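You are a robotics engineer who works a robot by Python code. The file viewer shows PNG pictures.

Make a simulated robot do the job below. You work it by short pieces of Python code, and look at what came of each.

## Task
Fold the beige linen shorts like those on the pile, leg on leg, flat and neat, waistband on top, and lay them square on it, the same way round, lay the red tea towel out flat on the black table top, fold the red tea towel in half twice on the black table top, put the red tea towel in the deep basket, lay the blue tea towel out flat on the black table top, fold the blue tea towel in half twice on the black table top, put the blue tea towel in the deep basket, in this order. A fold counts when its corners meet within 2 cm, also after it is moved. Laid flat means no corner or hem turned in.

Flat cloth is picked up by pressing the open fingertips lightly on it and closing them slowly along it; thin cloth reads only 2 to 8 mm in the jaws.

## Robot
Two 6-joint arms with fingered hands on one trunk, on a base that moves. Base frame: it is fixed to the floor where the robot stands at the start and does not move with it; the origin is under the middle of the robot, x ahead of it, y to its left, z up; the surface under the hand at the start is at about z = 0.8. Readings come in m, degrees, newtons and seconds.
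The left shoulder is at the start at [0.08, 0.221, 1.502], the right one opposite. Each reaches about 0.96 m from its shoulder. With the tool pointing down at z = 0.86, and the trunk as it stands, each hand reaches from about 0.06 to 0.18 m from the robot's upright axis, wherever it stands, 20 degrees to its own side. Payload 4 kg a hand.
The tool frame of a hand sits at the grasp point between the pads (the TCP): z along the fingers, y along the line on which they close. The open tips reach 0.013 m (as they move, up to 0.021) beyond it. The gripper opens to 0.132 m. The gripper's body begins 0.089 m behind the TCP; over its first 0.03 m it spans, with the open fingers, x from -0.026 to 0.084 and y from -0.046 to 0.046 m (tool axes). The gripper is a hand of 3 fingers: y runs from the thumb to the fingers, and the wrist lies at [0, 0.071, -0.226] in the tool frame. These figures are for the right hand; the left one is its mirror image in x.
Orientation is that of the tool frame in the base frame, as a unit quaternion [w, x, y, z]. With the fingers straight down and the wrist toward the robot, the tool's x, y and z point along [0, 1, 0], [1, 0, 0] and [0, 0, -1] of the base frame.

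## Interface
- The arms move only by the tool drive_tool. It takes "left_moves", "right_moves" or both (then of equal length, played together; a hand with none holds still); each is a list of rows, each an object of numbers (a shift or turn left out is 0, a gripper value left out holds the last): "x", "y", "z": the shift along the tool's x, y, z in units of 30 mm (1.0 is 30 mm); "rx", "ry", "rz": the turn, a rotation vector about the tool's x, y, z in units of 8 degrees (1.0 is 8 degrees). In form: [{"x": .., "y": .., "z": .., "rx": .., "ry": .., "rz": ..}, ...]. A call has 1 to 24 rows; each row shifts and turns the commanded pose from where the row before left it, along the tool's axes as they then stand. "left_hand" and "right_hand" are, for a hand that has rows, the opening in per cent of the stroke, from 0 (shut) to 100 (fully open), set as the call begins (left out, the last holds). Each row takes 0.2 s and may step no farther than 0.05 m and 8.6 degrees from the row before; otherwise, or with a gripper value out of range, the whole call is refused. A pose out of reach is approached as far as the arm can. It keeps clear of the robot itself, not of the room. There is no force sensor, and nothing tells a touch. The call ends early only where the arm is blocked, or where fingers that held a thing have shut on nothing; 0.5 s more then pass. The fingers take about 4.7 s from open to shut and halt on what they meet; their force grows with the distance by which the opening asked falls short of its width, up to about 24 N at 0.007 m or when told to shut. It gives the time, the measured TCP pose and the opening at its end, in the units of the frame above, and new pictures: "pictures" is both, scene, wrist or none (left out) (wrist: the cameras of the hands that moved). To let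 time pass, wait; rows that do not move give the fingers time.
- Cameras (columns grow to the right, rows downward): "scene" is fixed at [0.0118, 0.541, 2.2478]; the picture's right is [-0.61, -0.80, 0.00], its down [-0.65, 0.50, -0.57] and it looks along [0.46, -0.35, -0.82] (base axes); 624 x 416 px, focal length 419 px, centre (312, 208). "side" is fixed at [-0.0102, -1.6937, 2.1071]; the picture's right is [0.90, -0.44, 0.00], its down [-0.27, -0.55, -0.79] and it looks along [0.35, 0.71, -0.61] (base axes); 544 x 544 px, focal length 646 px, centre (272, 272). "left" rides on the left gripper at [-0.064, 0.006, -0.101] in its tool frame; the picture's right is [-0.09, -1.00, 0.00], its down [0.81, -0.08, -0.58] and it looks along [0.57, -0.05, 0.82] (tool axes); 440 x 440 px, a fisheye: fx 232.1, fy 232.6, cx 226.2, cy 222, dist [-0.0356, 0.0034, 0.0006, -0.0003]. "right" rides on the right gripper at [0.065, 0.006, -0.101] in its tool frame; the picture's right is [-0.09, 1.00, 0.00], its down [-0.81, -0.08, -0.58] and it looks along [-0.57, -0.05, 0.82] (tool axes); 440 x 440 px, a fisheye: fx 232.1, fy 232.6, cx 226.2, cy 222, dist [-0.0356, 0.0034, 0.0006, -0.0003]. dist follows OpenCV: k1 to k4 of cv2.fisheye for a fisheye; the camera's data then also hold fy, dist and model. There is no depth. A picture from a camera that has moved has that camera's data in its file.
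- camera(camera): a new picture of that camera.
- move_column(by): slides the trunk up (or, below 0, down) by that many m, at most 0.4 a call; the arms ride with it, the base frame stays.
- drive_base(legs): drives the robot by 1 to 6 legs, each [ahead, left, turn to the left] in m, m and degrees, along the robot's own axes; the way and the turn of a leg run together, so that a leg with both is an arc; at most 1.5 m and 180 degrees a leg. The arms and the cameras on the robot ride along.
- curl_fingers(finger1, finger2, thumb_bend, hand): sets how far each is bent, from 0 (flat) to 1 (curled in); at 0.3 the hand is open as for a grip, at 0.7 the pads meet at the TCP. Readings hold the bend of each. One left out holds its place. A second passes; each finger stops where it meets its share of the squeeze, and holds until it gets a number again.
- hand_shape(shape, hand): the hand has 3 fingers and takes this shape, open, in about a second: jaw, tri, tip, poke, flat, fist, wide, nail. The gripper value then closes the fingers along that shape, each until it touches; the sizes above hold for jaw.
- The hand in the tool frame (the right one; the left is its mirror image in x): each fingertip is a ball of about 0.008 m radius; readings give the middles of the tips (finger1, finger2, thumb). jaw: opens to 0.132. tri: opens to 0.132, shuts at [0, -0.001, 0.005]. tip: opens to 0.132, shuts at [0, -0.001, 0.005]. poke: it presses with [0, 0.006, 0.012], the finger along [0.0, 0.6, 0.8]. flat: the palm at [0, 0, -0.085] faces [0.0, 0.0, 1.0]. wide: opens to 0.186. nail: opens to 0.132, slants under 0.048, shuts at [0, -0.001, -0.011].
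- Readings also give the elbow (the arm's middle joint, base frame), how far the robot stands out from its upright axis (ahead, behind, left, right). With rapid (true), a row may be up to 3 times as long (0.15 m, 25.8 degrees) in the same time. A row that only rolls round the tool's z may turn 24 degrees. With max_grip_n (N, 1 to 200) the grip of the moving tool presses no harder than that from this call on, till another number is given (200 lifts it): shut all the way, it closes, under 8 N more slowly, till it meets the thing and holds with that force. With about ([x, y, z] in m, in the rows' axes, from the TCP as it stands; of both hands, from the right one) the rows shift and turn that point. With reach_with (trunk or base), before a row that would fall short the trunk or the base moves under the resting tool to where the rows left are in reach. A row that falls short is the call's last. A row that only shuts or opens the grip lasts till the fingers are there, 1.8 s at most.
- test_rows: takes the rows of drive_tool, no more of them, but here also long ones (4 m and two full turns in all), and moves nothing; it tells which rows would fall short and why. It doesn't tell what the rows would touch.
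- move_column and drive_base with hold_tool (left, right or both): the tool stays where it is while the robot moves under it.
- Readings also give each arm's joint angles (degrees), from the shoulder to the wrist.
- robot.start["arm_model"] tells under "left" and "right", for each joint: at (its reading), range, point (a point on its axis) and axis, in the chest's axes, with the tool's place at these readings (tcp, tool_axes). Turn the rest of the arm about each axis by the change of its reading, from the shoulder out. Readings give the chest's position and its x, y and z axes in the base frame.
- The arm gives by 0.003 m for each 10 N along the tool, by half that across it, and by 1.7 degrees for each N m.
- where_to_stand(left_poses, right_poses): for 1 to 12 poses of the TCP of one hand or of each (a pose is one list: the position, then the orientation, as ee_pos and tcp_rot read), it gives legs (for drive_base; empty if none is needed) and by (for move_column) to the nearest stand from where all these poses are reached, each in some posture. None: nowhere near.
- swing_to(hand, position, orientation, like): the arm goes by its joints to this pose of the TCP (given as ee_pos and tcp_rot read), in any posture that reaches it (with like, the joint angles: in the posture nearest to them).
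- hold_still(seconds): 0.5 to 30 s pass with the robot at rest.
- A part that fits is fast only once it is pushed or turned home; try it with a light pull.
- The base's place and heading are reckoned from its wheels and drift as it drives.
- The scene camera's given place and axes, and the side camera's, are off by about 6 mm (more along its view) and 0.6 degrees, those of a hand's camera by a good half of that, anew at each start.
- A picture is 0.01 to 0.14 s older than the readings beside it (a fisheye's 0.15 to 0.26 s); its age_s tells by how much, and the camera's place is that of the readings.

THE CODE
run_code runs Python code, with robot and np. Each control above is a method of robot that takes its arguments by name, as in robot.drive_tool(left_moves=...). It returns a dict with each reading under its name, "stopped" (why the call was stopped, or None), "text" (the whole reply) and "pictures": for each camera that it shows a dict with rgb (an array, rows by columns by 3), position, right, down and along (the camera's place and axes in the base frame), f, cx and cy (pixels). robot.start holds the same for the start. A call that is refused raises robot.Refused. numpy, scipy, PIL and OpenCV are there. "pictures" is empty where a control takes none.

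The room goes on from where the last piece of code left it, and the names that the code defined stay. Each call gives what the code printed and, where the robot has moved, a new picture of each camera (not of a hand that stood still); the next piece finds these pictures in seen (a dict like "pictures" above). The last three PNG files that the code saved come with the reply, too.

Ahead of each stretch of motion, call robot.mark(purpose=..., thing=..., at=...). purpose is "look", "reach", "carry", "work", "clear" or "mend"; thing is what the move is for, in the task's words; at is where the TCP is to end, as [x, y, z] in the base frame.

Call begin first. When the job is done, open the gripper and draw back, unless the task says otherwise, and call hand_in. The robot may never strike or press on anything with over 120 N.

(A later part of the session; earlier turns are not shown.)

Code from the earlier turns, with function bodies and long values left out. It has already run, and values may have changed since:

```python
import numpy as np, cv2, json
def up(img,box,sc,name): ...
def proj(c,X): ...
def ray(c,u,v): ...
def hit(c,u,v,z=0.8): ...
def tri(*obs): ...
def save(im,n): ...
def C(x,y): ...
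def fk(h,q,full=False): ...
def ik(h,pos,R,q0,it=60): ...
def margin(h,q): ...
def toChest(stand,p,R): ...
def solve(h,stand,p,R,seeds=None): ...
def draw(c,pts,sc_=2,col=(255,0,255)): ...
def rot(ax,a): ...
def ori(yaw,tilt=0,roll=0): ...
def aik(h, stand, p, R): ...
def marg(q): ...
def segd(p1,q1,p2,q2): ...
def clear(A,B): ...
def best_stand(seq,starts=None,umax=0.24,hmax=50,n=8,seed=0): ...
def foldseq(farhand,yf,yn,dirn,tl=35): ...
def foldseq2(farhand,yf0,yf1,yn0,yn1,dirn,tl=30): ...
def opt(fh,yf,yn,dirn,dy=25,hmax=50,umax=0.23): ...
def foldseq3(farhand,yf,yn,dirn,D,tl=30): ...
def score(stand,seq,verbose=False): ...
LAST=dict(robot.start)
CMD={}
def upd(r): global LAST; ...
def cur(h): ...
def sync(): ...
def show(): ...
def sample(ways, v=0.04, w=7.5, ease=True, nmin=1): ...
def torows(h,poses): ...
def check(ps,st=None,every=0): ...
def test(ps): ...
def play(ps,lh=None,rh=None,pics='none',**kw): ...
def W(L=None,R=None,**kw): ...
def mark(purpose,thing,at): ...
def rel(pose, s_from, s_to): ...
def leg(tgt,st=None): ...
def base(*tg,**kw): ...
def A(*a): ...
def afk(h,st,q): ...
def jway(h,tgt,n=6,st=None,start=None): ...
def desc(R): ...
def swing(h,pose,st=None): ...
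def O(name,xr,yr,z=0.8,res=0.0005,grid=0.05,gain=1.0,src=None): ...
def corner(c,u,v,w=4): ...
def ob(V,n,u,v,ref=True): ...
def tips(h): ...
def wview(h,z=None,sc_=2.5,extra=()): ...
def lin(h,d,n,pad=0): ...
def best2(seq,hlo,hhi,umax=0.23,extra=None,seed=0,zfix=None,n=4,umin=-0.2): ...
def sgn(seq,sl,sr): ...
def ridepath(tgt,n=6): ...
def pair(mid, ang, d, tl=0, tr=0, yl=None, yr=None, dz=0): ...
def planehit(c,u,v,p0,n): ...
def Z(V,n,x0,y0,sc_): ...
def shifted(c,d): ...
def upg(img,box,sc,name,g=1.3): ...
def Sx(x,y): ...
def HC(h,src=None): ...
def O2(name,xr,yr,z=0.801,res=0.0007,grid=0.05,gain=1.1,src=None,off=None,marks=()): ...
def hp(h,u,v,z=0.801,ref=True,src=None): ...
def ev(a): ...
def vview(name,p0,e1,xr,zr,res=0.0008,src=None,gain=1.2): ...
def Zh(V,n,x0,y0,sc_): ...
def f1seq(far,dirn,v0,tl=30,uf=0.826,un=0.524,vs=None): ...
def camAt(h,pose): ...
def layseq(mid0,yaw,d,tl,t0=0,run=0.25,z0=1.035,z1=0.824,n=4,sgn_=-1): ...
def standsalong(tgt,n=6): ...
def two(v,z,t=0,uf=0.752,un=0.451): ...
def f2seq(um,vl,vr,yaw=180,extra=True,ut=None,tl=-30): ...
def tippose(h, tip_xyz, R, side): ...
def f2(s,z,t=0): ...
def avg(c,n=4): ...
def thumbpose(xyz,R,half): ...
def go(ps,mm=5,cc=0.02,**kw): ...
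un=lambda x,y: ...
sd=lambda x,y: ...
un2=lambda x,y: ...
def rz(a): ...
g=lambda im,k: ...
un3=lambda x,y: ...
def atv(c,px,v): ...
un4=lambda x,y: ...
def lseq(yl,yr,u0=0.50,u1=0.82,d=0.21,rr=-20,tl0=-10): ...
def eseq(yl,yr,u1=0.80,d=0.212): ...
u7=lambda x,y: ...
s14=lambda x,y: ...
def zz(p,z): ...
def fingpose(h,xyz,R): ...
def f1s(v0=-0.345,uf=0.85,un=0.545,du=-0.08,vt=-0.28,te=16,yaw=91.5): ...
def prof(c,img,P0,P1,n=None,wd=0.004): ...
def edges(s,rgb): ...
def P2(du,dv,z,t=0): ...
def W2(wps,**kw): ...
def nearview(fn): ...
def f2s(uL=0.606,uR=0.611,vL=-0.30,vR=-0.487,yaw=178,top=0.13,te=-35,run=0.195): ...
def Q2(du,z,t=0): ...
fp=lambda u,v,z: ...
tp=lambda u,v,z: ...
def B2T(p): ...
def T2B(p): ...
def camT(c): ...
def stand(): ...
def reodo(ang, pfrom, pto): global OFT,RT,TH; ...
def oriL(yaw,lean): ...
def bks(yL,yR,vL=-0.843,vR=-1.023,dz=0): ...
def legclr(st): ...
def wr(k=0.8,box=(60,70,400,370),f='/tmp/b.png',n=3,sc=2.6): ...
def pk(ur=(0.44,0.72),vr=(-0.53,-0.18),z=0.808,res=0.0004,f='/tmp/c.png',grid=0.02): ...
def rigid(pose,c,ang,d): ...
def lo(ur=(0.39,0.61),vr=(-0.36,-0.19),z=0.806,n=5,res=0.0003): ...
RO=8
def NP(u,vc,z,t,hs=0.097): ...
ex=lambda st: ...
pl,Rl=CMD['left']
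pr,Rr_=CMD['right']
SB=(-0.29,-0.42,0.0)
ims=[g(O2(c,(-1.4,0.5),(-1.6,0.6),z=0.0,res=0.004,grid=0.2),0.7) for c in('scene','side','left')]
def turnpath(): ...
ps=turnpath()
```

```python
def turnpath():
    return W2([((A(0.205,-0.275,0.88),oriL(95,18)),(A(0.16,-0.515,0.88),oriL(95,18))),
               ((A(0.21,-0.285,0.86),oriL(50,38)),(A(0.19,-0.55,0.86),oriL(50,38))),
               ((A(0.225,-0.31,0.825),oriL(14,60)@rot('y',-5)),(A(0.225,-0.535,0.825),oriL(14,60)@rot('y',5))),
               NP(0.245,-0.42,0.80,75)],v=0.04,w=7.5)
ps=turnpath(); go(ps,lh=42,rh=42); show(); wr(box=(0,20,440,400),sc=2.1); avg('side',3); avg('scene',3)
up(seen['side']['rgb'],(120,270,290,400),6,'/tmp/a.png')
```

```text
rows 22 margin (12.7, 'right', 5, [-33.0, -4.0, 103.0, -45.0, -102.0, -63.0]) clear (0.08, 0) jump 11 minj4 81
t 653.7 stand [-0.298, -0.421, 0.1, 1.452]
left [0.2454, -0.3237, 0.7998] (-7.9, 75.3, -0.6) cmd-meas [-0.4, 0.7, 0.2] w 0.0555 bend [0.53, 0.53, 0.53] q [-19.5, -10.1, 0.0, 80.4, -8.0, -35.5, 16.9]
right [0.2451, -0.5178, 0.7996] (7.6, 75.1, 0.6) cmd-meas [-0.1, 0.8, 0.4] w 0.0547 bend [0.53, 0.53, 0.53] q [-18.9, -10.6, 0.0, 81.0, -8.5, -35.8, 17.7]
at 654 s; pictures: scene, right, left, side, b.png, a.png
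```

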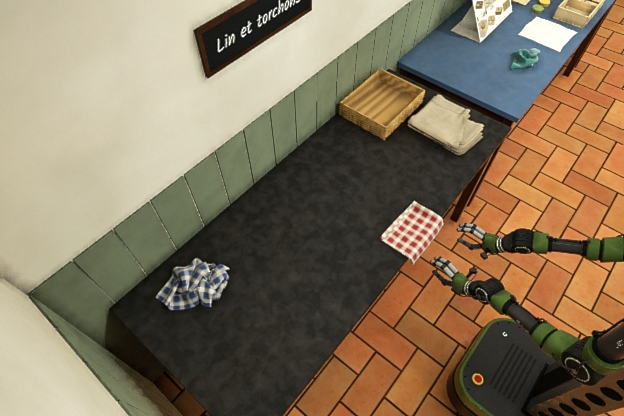

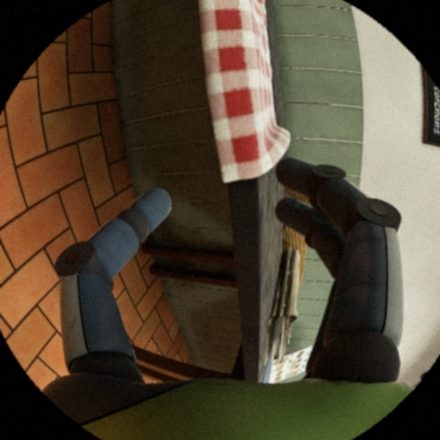

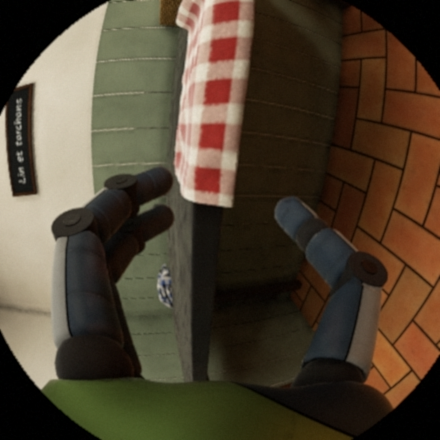

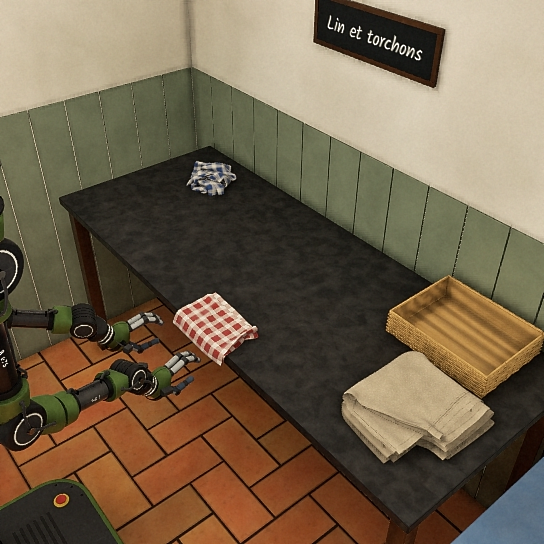

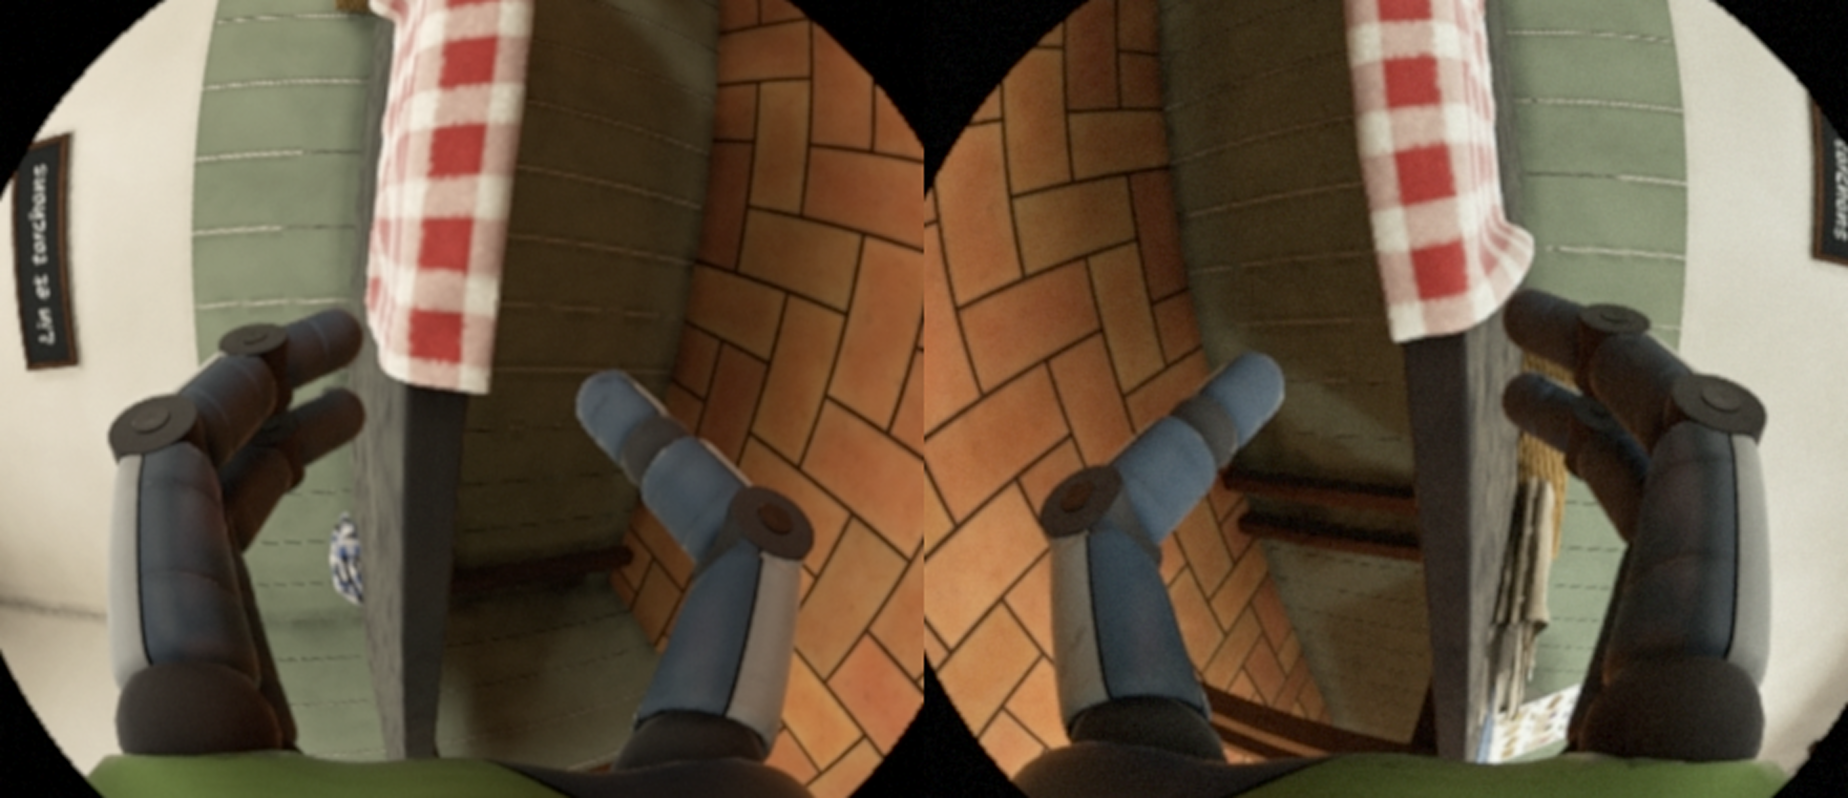

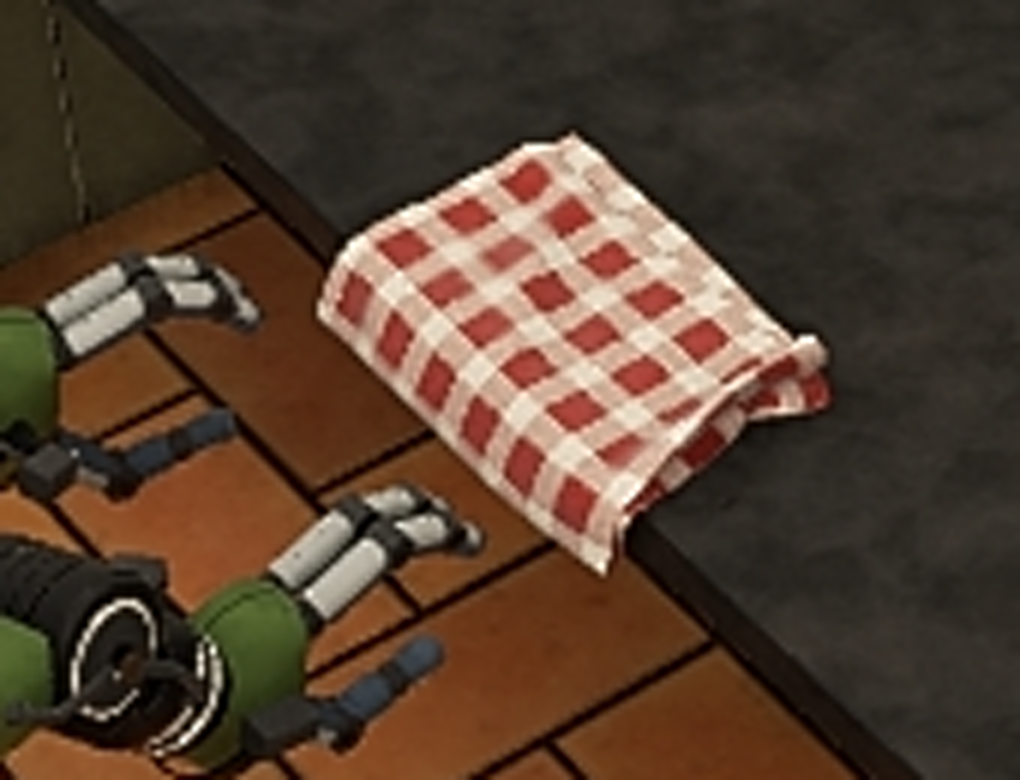

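```python
from scipy import ndimage as ndi
def reds(h,thr=0.52):
    im=seen[h]['rgb'].astype(float); m=(im[...,1]/np.maximum(im[...,0],1)<thr)&(im[...,0]>90)&(im[...,2]/np.maximum(im[...,1],1)>0.85)
    lab,n=ndi.label(ndi.binary_opening(m,iterations=2)); out=[]
    for i in range(1,n+1):
        ys,xs=np.nonzero(lab==i)
        if len(ys)>150: out.append((round(xs.mean(),1),round(ys.mean(),1),len(ys)))
    return out
l=reds('left'); r=reds('right'); print(l); print(r)
cl,cr=HC('left'),HC('right'); print(cl['position'],cr['position'])
up(np.hstack([g(seen['left']['rgb'],0.7)[0:260,140:320],g(seen['right']['rgb'],0.7)[0:260,140:320]]),(0,0,360,260),4,'/tmp/a.png')
```

```text
[]
[]
[ 0.14152362 -0.37177789  0.83259058] [ 0.1400517  -0.47115965  0.83542726]
at 654 s; pictures: a.png
```

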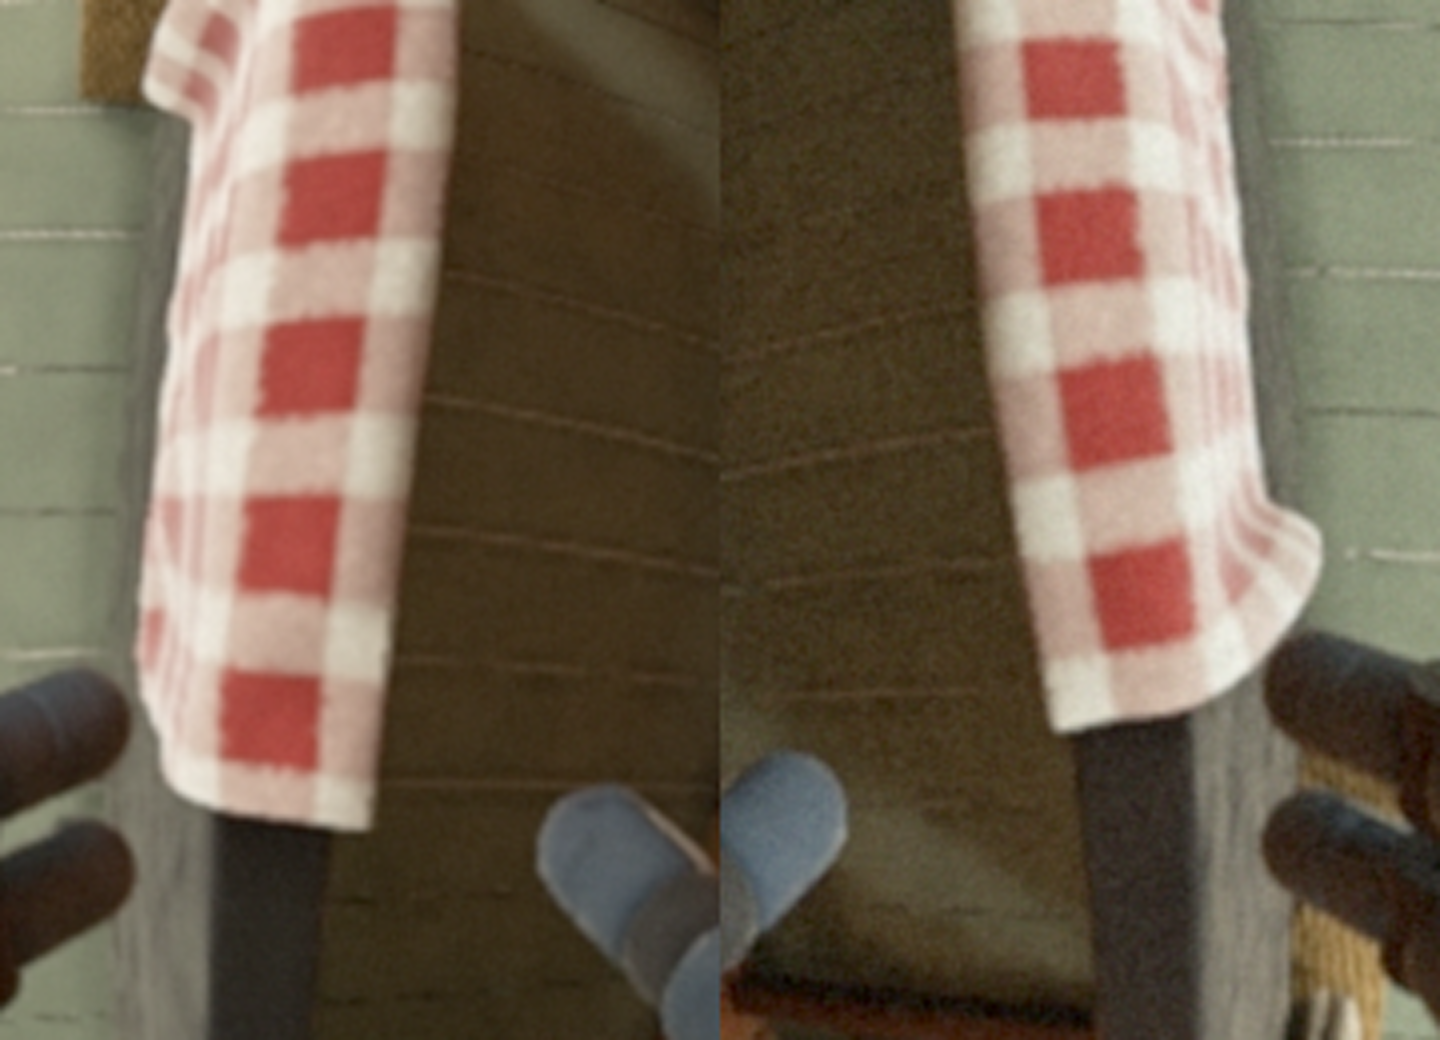

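```python
Lp=lambda x,y:(140+x/4-0.375,y/4-0.375); Rp=lambda x,y:(140+(x-720)/4-0.375,y/4-0.375)
Lc={1:(270,722),2:(290,547),3:(311,368),4:(332,198),5:(345,50)}; Rc_={6:(1143,597),5:(1113,412),4:(1089,235),3:(1075,80)}
for k in(3,4,5): print(k,tri((cl,*Lp(*Lc[k])),(cr,*Rp(*Rc_[k]))))
# lower edge points at the white checks between 3-4 and 4-5
print('edge 3-4',tri((cl,*Lp(438,275)),(cr,*Rp(966,160))))
print('edge 4-5',tri((cl,*Lp(453,115)),(cr,*Rp(987,332))))
def hitu(c,px,u):
    d=ray(c,*px); return c['position']+d*(u-c['position'][0])/d[0]
for u in(0.31,0.32,0.33): print(u,'hem corner',hitu(cl,Lp(370,830),u).round(4),'fold corner',hitu(cr,Rp(1057,731),u).round(4))
print('table top edge',hit(cl,*Lp(212,900),0.80).round(3),hit(cr,*Rp(1198,850),0.80).round(3),'bottom',[hitu(cl,Lp(322,900),0.35).round(3),hitu(cr,Rp(1085,850),0.35).round(3)])
sd=camT(seen['side']); sc=camT(seen['scene'])
Sp=lambda x,y:(120+x/6-0.42,270+y/6-0.42)
print([ (proj(sd,t)-np.array([120,270])+0.42).round(1)*6 for t in tips('left')],[ (proj(sd,t)-np.array([120,270])+0.42).round(1)*6 for t in tips('right')])
print(hit(sd,*Sp(322,315),0.77),hit(sd,*Sp(604,575),0.775))
```

```text
3 (array([ 0.32461854, -0.38916601,  0.79146831]), [0.0014, 0.0014])
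4 (array([ 0.32461565, -0.42666101,  0.79079497]), [0.0013, 0.0013])
5 (array([ 0.32769516, -0.46509528,  0.79120835]), [0.0014, 0.0014])
edge 3-4 (array([ 0.30935837, -0.40964797,  0.77262218]), [0.001, 0.001])
edge 4-5 (array([ 0.31213541, -0.44669925,  0.77208875]), [0.0012, 0.0012])
0.31 hem corner [ 0.31   -0.2957  0.7726] fold corner [ 0.31   -0.5283  0.7798]
0.32 hem corner [ 0.32   -0.2912  0.7691] fold corner [ 0.32   -0.5317  0.7765]
0.33 hem corner [ 0.33   -0.2867  0.7655] fold corner [ 0.33   -0.535   0.7733]
table top edge [ 0.344 -0.263  0.8  ] [ 0.356 -0.576  0.8  ] bottom [array([ 0.35 , -0.258,  0.77 ]), array([ 0.35 , -0.574,  0.771])]
[array([244.8, 303.6]), array([226.2, 278.4]), array([217.2, 411.6])] [array([435.6, 493.8]), array([468.6, 521.4]), array([426. , 631.2])]
[ 0.31592403 -0.30320764  0.77      ] [ 0.31944298 -0.54935732  0.775     ]
at 654 s; pictures: none, as the robot has not moved
```

```python
VC=-0.4145; HS=0.0935
mark('reach','red tea towel: grip its overhanging folded edge',(0.326,VC-HS,0.806))
ps=W2([NP(0.29,VC,0.792,75,HS),NP(0.335,VC,0.792,75,HS)],v=0.018); go(ps); show()
print(tips('left').round(4),tips('right').round(4)); wr(box=(0,20,440,400),sc=2.1)
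up(avg('side',3)['rgb'],(140,270,290,400),6,'/tmp/a.png')
```

```text
rows 7 margin (50.1, 'right', 6, [-16.0, 4.0, 64.0, -6.0, -32.0, 13.0]) clear (0.117, 2) jump 3 minj4 64
t 655.5 stand [-0.298, -0.421, 0.1, 1.452]
left [0.335, -0.3213, 0.7919] (-7.9, 75.3, -0.6) cmd-meas [-0.0, 0.3, 0.1] w 0.0555 bend [0.53, 0.53, 0.53] q [-14.6, 3.7, 0.0, 64.5, -3.4, -32.9, 9.3]
right [0.3353, -0.5085, 0.7919] (7.7, 75.1, 0.5) cmd-meas [-0.3, 0.5, 0.1] w 0.0547 bend [0.53, 0.53, 0.53] q [-15.6, 3.7, 0.0, 64.6, -5.7, -33.3, 12.8]
[[ 0.3474 -0.3336  0.8254]
 [ 0.3509 -0.3099  0.8237]
 [ 0.3295 -0.3226  0.7554]] [[ 0.3487 -0.4958  0.8249]
 [ 0.3507 -0.5204  0.8247]
 [ 0.3296 -0.5071  0.755 ]]
at 655 s; pictures: scene, right, left, side, b.png, a.png
```

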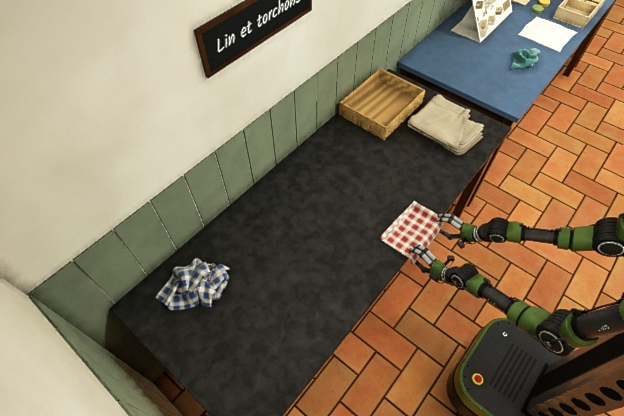

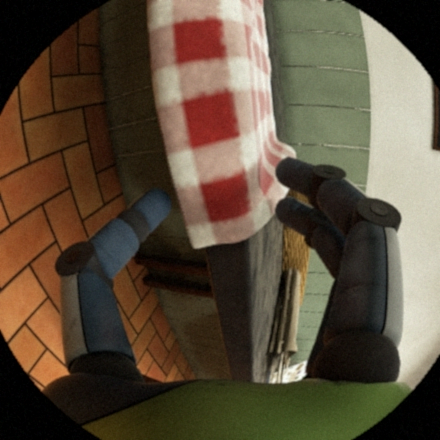

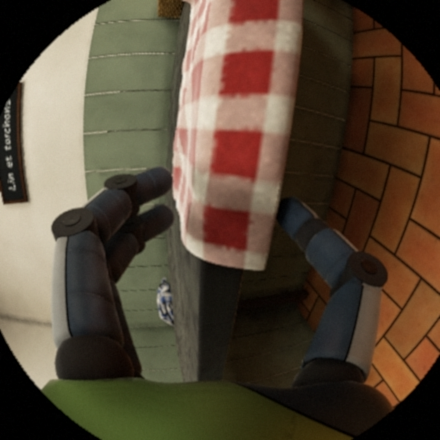

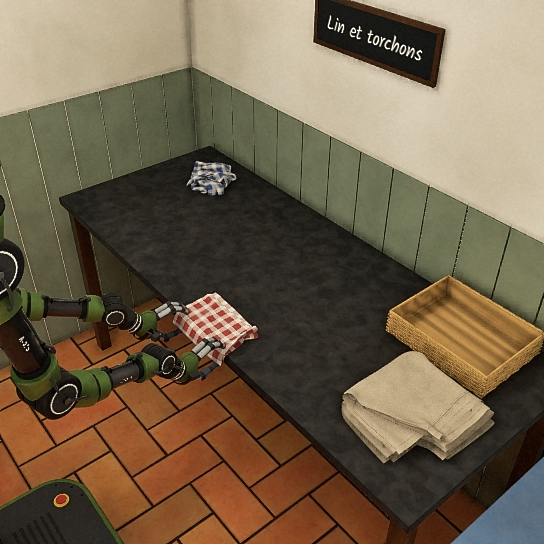

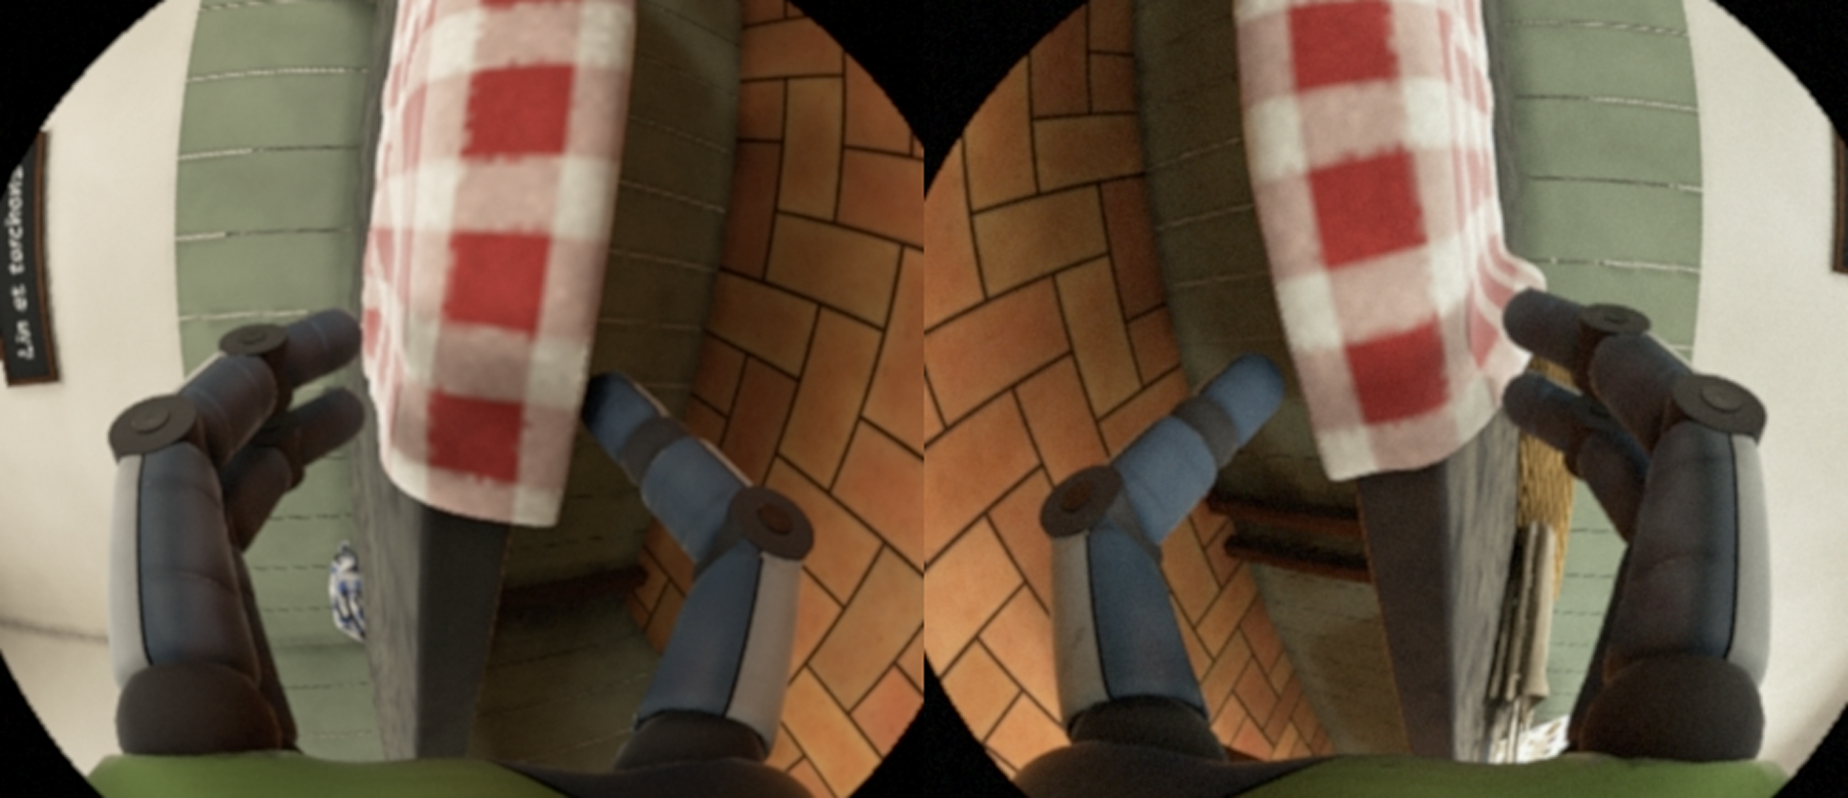

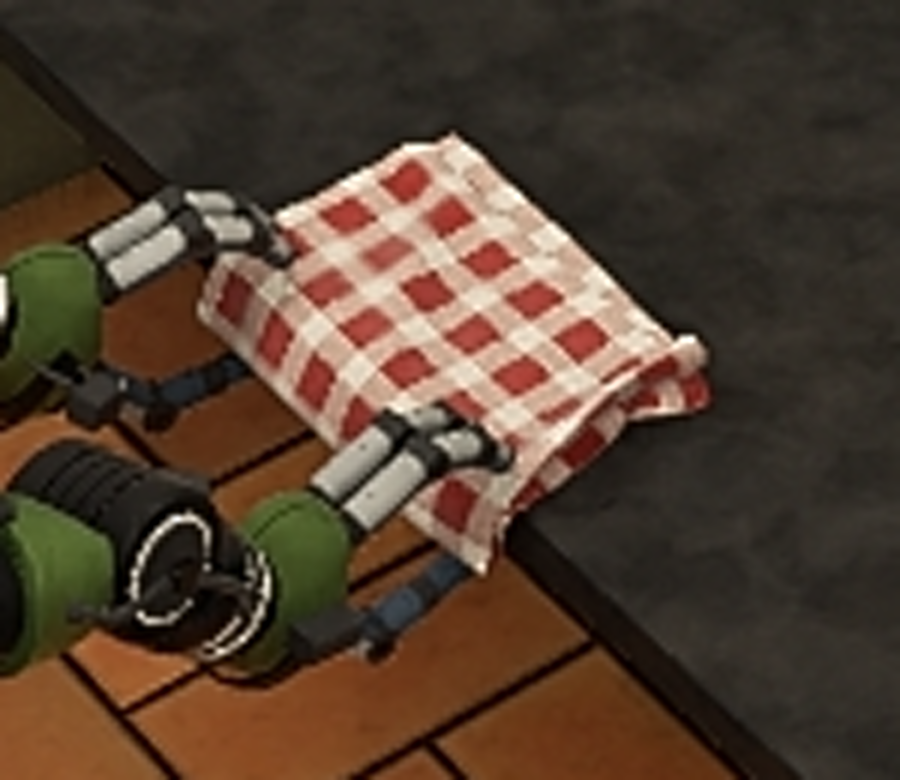

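```python
ps=W2([NP(0.333,VC,0.802,75,HS),NP(0.327,VC,0.809,75,HS)],v=0.004)
for h in ps: ps[h]=ps[h]+[ps[h][-1]]*6
go(ps,lh=0,rh=0,max_grip_n=12); show(); print(LAST['left_fingertips'],LAST['right_fingertips'])
wr(box=(0,20,440,400),sc=2.1); up(avg('side',3)['rgb'],(140,270,290,400),6,'/tmp/a.png')
```

```text
rows 13 margin (50.6, 'right', 0, [-16.0, 3.0, 65.0, -6.0, -33.0, 13.0]) clear (0.117, 0) jump 1 minj4 65
t 658.6 stand [-0.298, -0.421, 0.1, 1.452]
left [0.3274, -0.3212, 0.8089] (-7.9, 75.3, -0.6) cmd-meas [-0.4, 0.2, 0.1] w 0.0 bend [0.71, 0.7, 0.7] q [-14.9, 1.2, 0.0, 70.6, -3.4, -36.5, 9.4]
right [0.3268, -0.5084, 0.808] (7.7, 75.1, 0.5) cmd-meas [0.2, 0.4, 1.0] w 0.0 bend [0.7, 0.7, 0.7] q [-16.0, 1.1, 0.0, 70.6, -5.5, -36.8, 12.7]
[[-0.012, 0.0051, 0.0056], [0.0122, 0.0062, 0.0067], [0.0004, -0.0118, 0.0041]] [[0.012, 0.0055, 0.007], [-0.0121, 0.0065, 0.0067], [0.0, -0.0085, 0.0051]]
at 659 s; pictures: scene, right, left, side, b.png, a.png
```

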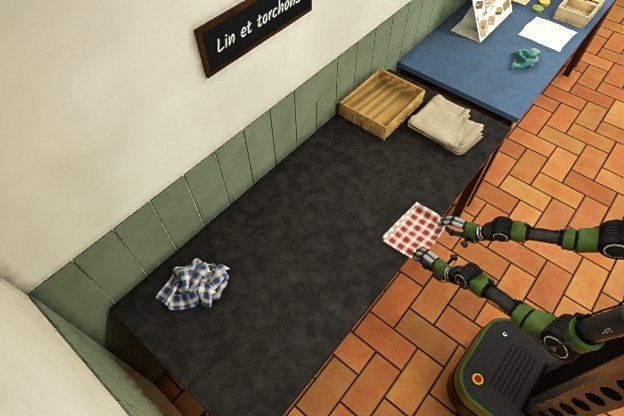

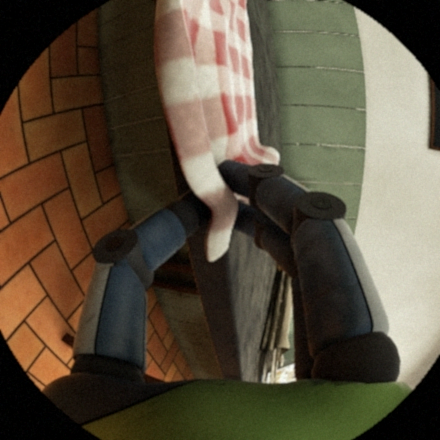

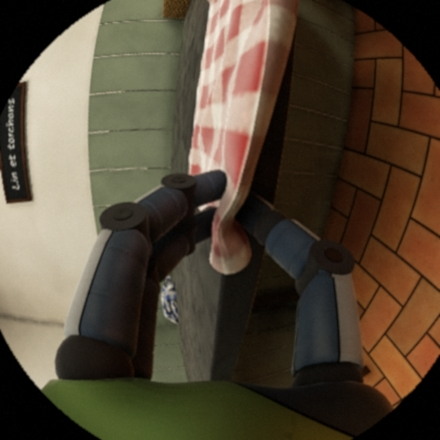

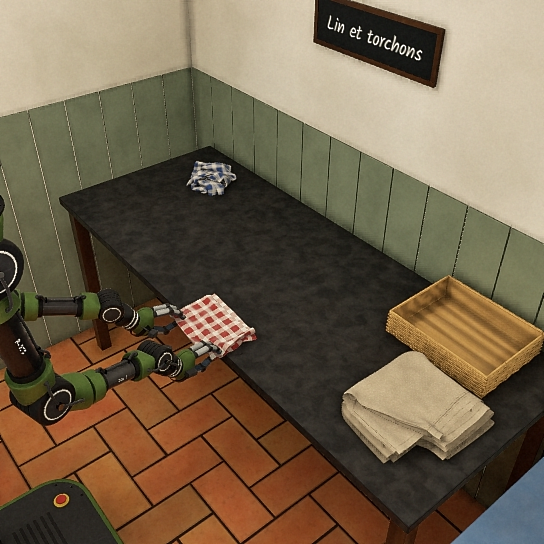

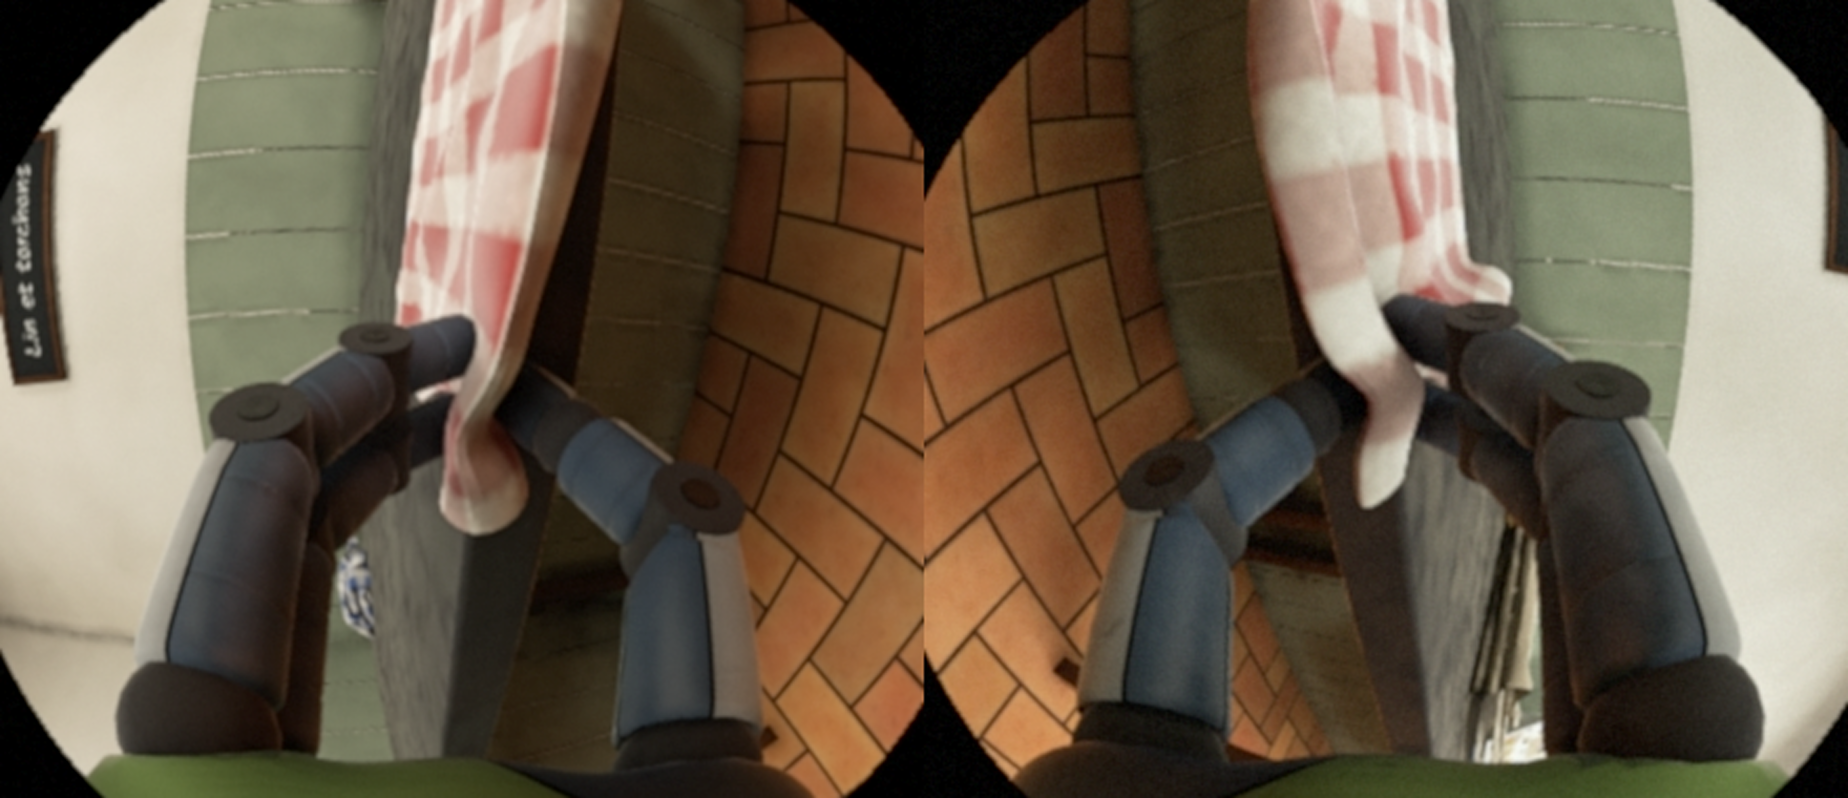

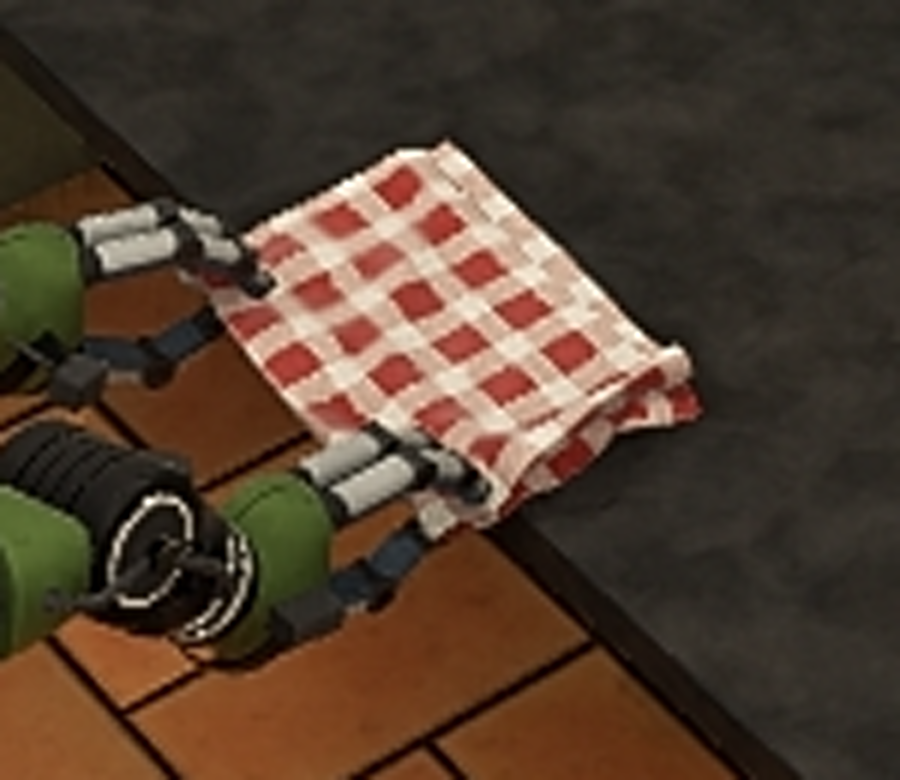

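```python
mark('carry','red tea towel to the deep basket',(0.868,-0.9325-HS,0.835))
ps=W2([NP(0.343,VC,0.865,70,HS),NP(0.385,VC,0.925,63,HS),NP(0.43,VC,0.98,57,HS),NP(0.43,VC,1.085,57,HS)],v=0.022,w=5)
go(ps); show(); print(LAST['left_fingertips'],LAST['right_fingertips'])
wr(box=(0,0,440,400),sc=2.1); up(avg('side',3)['rgb'],(120,170,320,370),5,'/tmp/a.png')
S2=(0.197,-0.858,-2.7)
ridepath(S2)
```

```text
rows 16 margin (13.2, 'left', 15, [-10.0, 24.0, 96.0, 3.0, -102.0, 5.0]) clear (0.117, 0) jump 7 minj4 73
t 662.8 stand [-0.298, -0.421, 0.1, 1.452]
left [0.4299, -0.3218, 1.0845] (-6.9, 57.1, -2.4) cmd-meas [0.1, 0.8, 0.5] w 0.0 bend [0.71, 0.71, 0.7] q [-10.8, 24.7, 0.0, 95.7, 3.1, -102.9, 5.3]
right [0.4296, -0.5089, 1.0839] (6.7, 57.5, 2.5) cmd-meas [0.4, 0.9, 1.1] w 0.0 bend [0.7, 0.7, 0.7] q [-11.1, 24.1, 0.0, 96.3, 3.0, -102.4, 6.5]
[[-0.0123, 0.0052, 0.0061], [0.0118, 0.0034, 0.0069], [0.0004, -0.0118, 0.0041]] [[0.012, 0.0055, 0.007], [-0.0121, 0.0065, 0.0067], [0.0, -0.0085, 0.0051]]
[-0.3, -0.42, 0.1, 1.45] [[0.43, -0.321, 1.085], [0.43, -0.508, 1.085]]
[-0.21, -0.49, -0.37, 1.45] [[0.515, -0.398, 1.085], [0.513, -0.585, 1.085]]
[-0.13, -0.56, -0.83, 1.45] [[0.599, -0.476, 1.085], [0.596, -0.663, 1.085]]
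[-0.05, -0.64, -1.3, 1.45] [[0.683, -0.554, 1.085], [0.678, -0.741, 1.085]]
[0.03, -0.71, -1.77, 1.45] [[0.765, -0.634, 1.085], [0.759, -0.821, 1.085]]
[0.12, -0.78, -2.23, 1.45] [[0.848, -0.713, 1.085], [0.84, -0.9, 1.085]]
[0.2, -0.86, -2.7, 1.45] [[0.929, -0.794, 1.085], [0.92, -0.981, 1.085]]
at 663 s; pictures: scene, right, left, side, b.png, a.png
```

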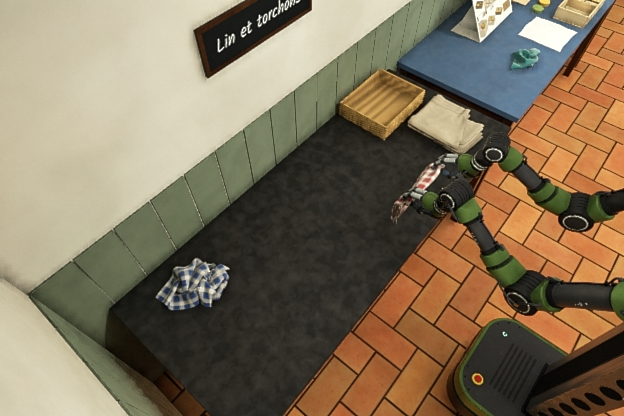

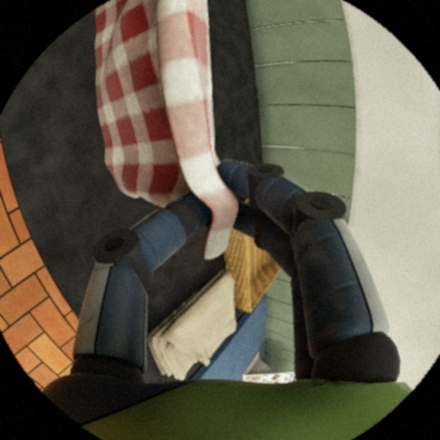

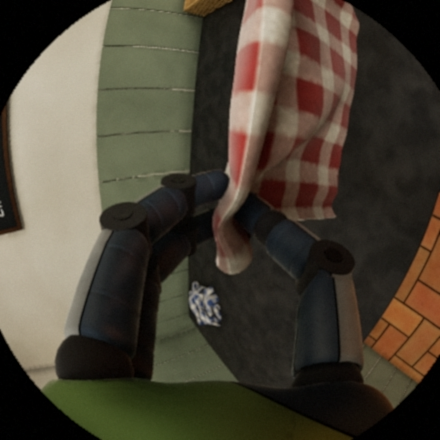

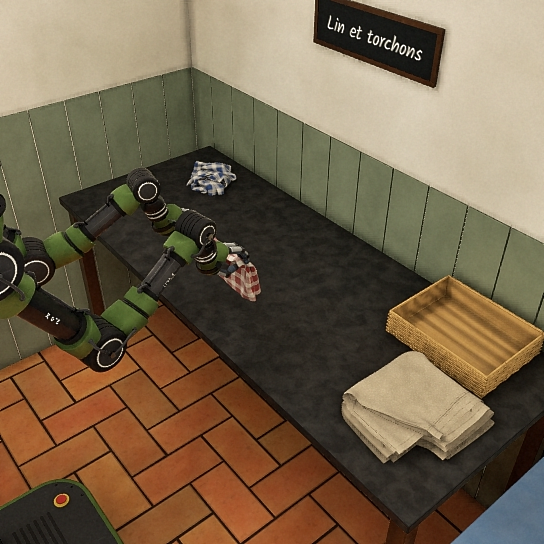

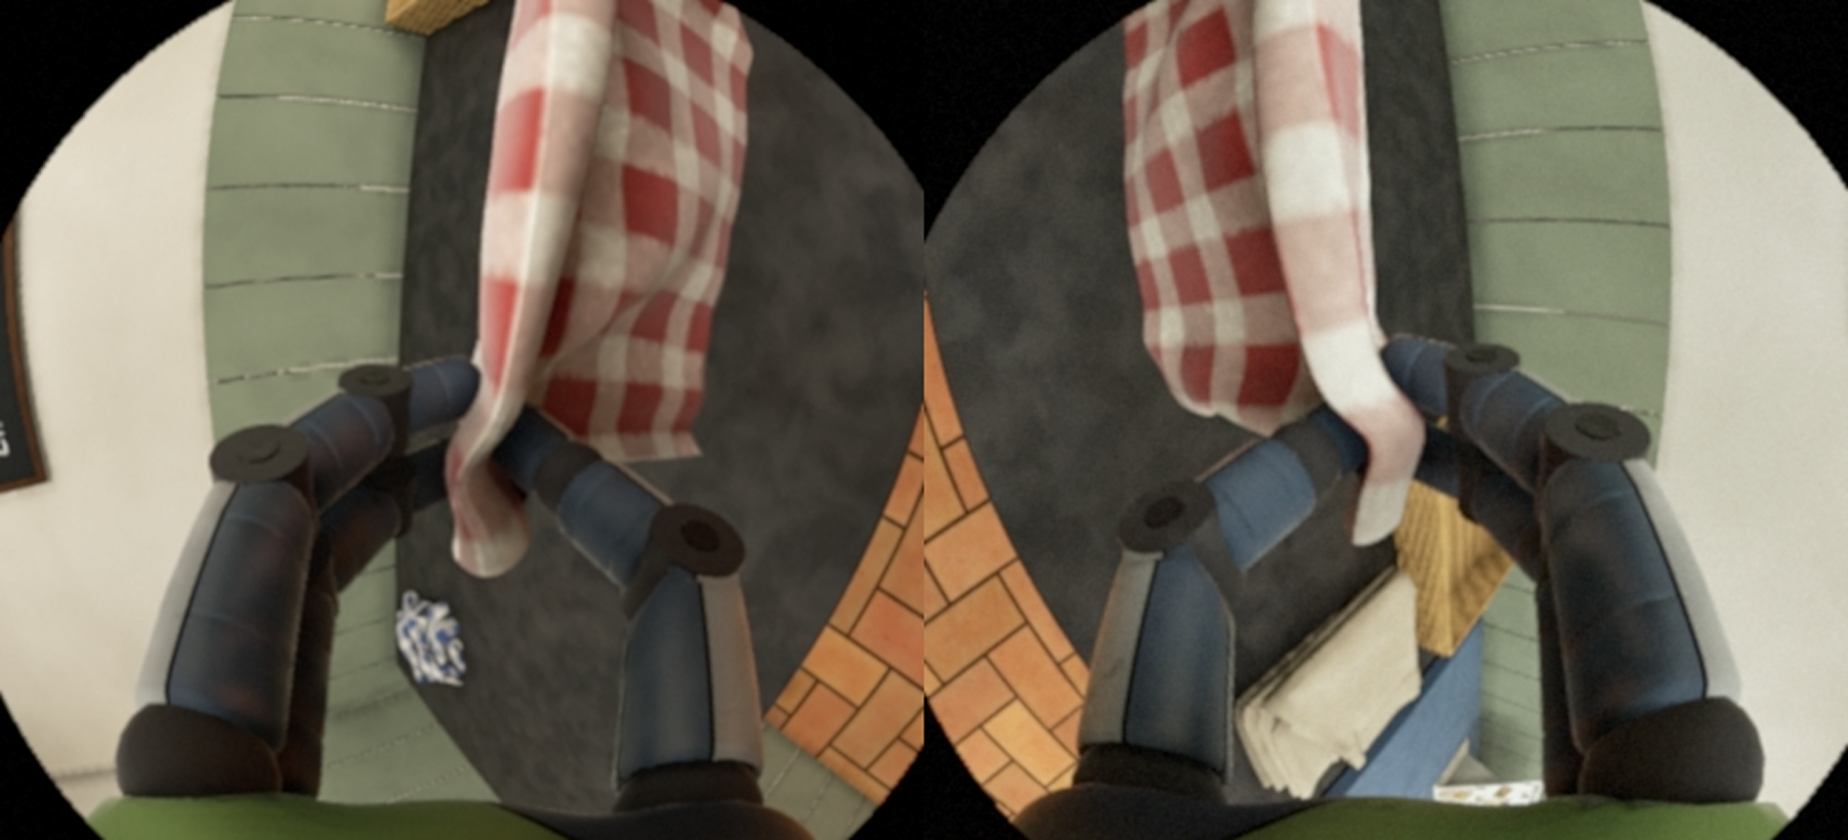

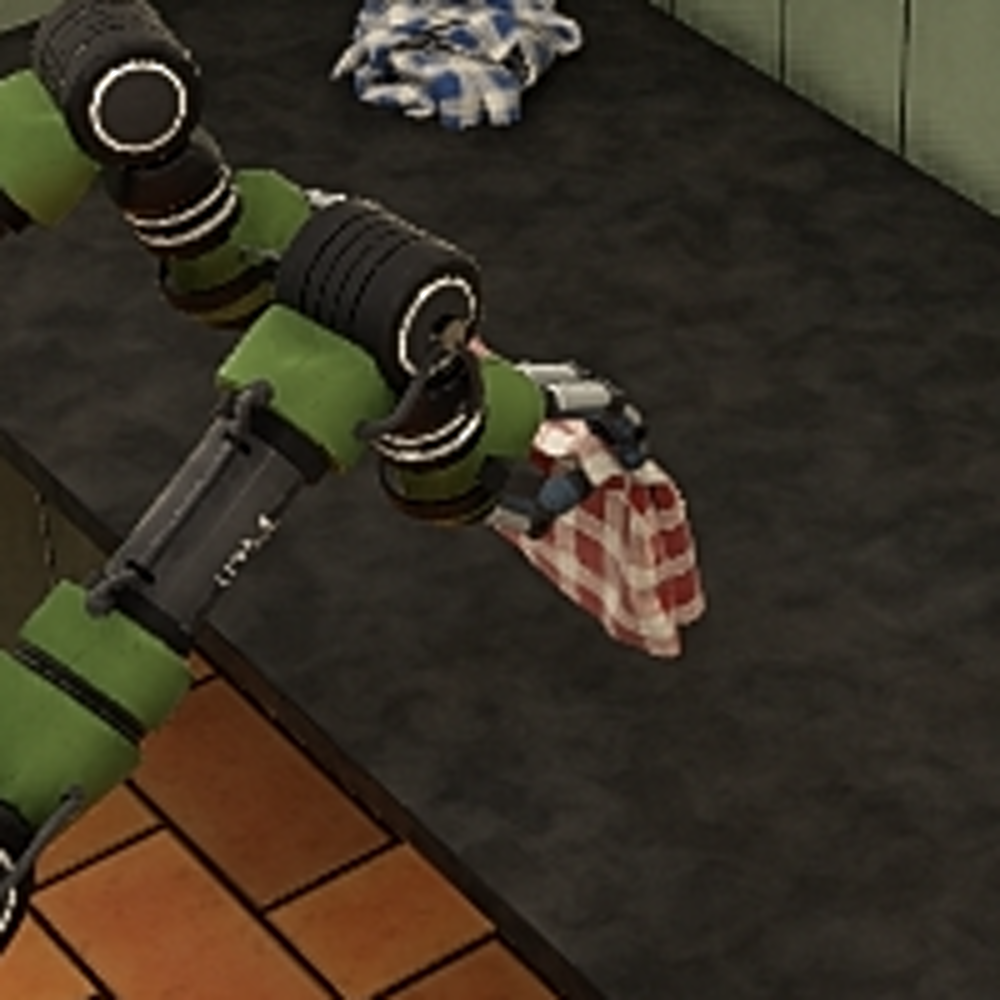

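```python
reodo(0,(0.32,-0.41),(0.323,-0.422))
S2=(0.19,-0.856,-2.7); print(legclr(S2))
base(S2); show(); print(LAST['left_fingertips'],LAST['right_fingertips'])
for c in('side','scene'): avg(c,3)
wr(box=(0,0,440,400),sc=2.1)
up(seen['side']['rgb'],(330,170,544,420),4,'/tmp/a.png')
a=O2('left',(0.65,1.12),(-1.2,-0.65),z=0.885,res=0.0007,grid=0.05); b=O2('right',(0.65,1.12),(-1.2,-0.65),z=0.885,res=0.0007,grid=0.05)
save(np.hstack([a,b]),'/tmp/c.png')
```

```text
0.05832862184395321
legs [[0.4949, -0.4122, -2.8]] -> [0.191, -0.852, -2.0, 1.452]
t 667.7 stand [0.191, -0.852, -2.0, 1.452]
left [0.9228, -0.779, 1.0846] (-9.2, 57.1, -2.3) cmd-meas [0.0, 0.0, 0.0] w 0.0 bend [0.71, 0.71, 0.7] q [-10.8, 24.7, 0.0, 95.7, 3.1, -102.9, 5.3]
right [0.915, -0.9661, 1.0845] (4.3, 57.5, 2.4) cmd-meas [0.0, 0.0, 0.0] w 0.0 bend [0.7, 0.7, 0.7] q [-11.0, 24.2, 0.0, 96.2, 3.0, -102.4, 6.5]
[[-0.0123, 0.0052, 0.0061], [0.0118, 0.0034, 0.0069], [0.0004, -0.0118, 0.0041]] [[0.012, 0.0055, 0.007], [-0.0121, 0.0065, 0.0067], [0.0, -0.0085, 0.0051]]
at 668 s; pictures: scene, right, left, side, b.png, a.png, c.png
```

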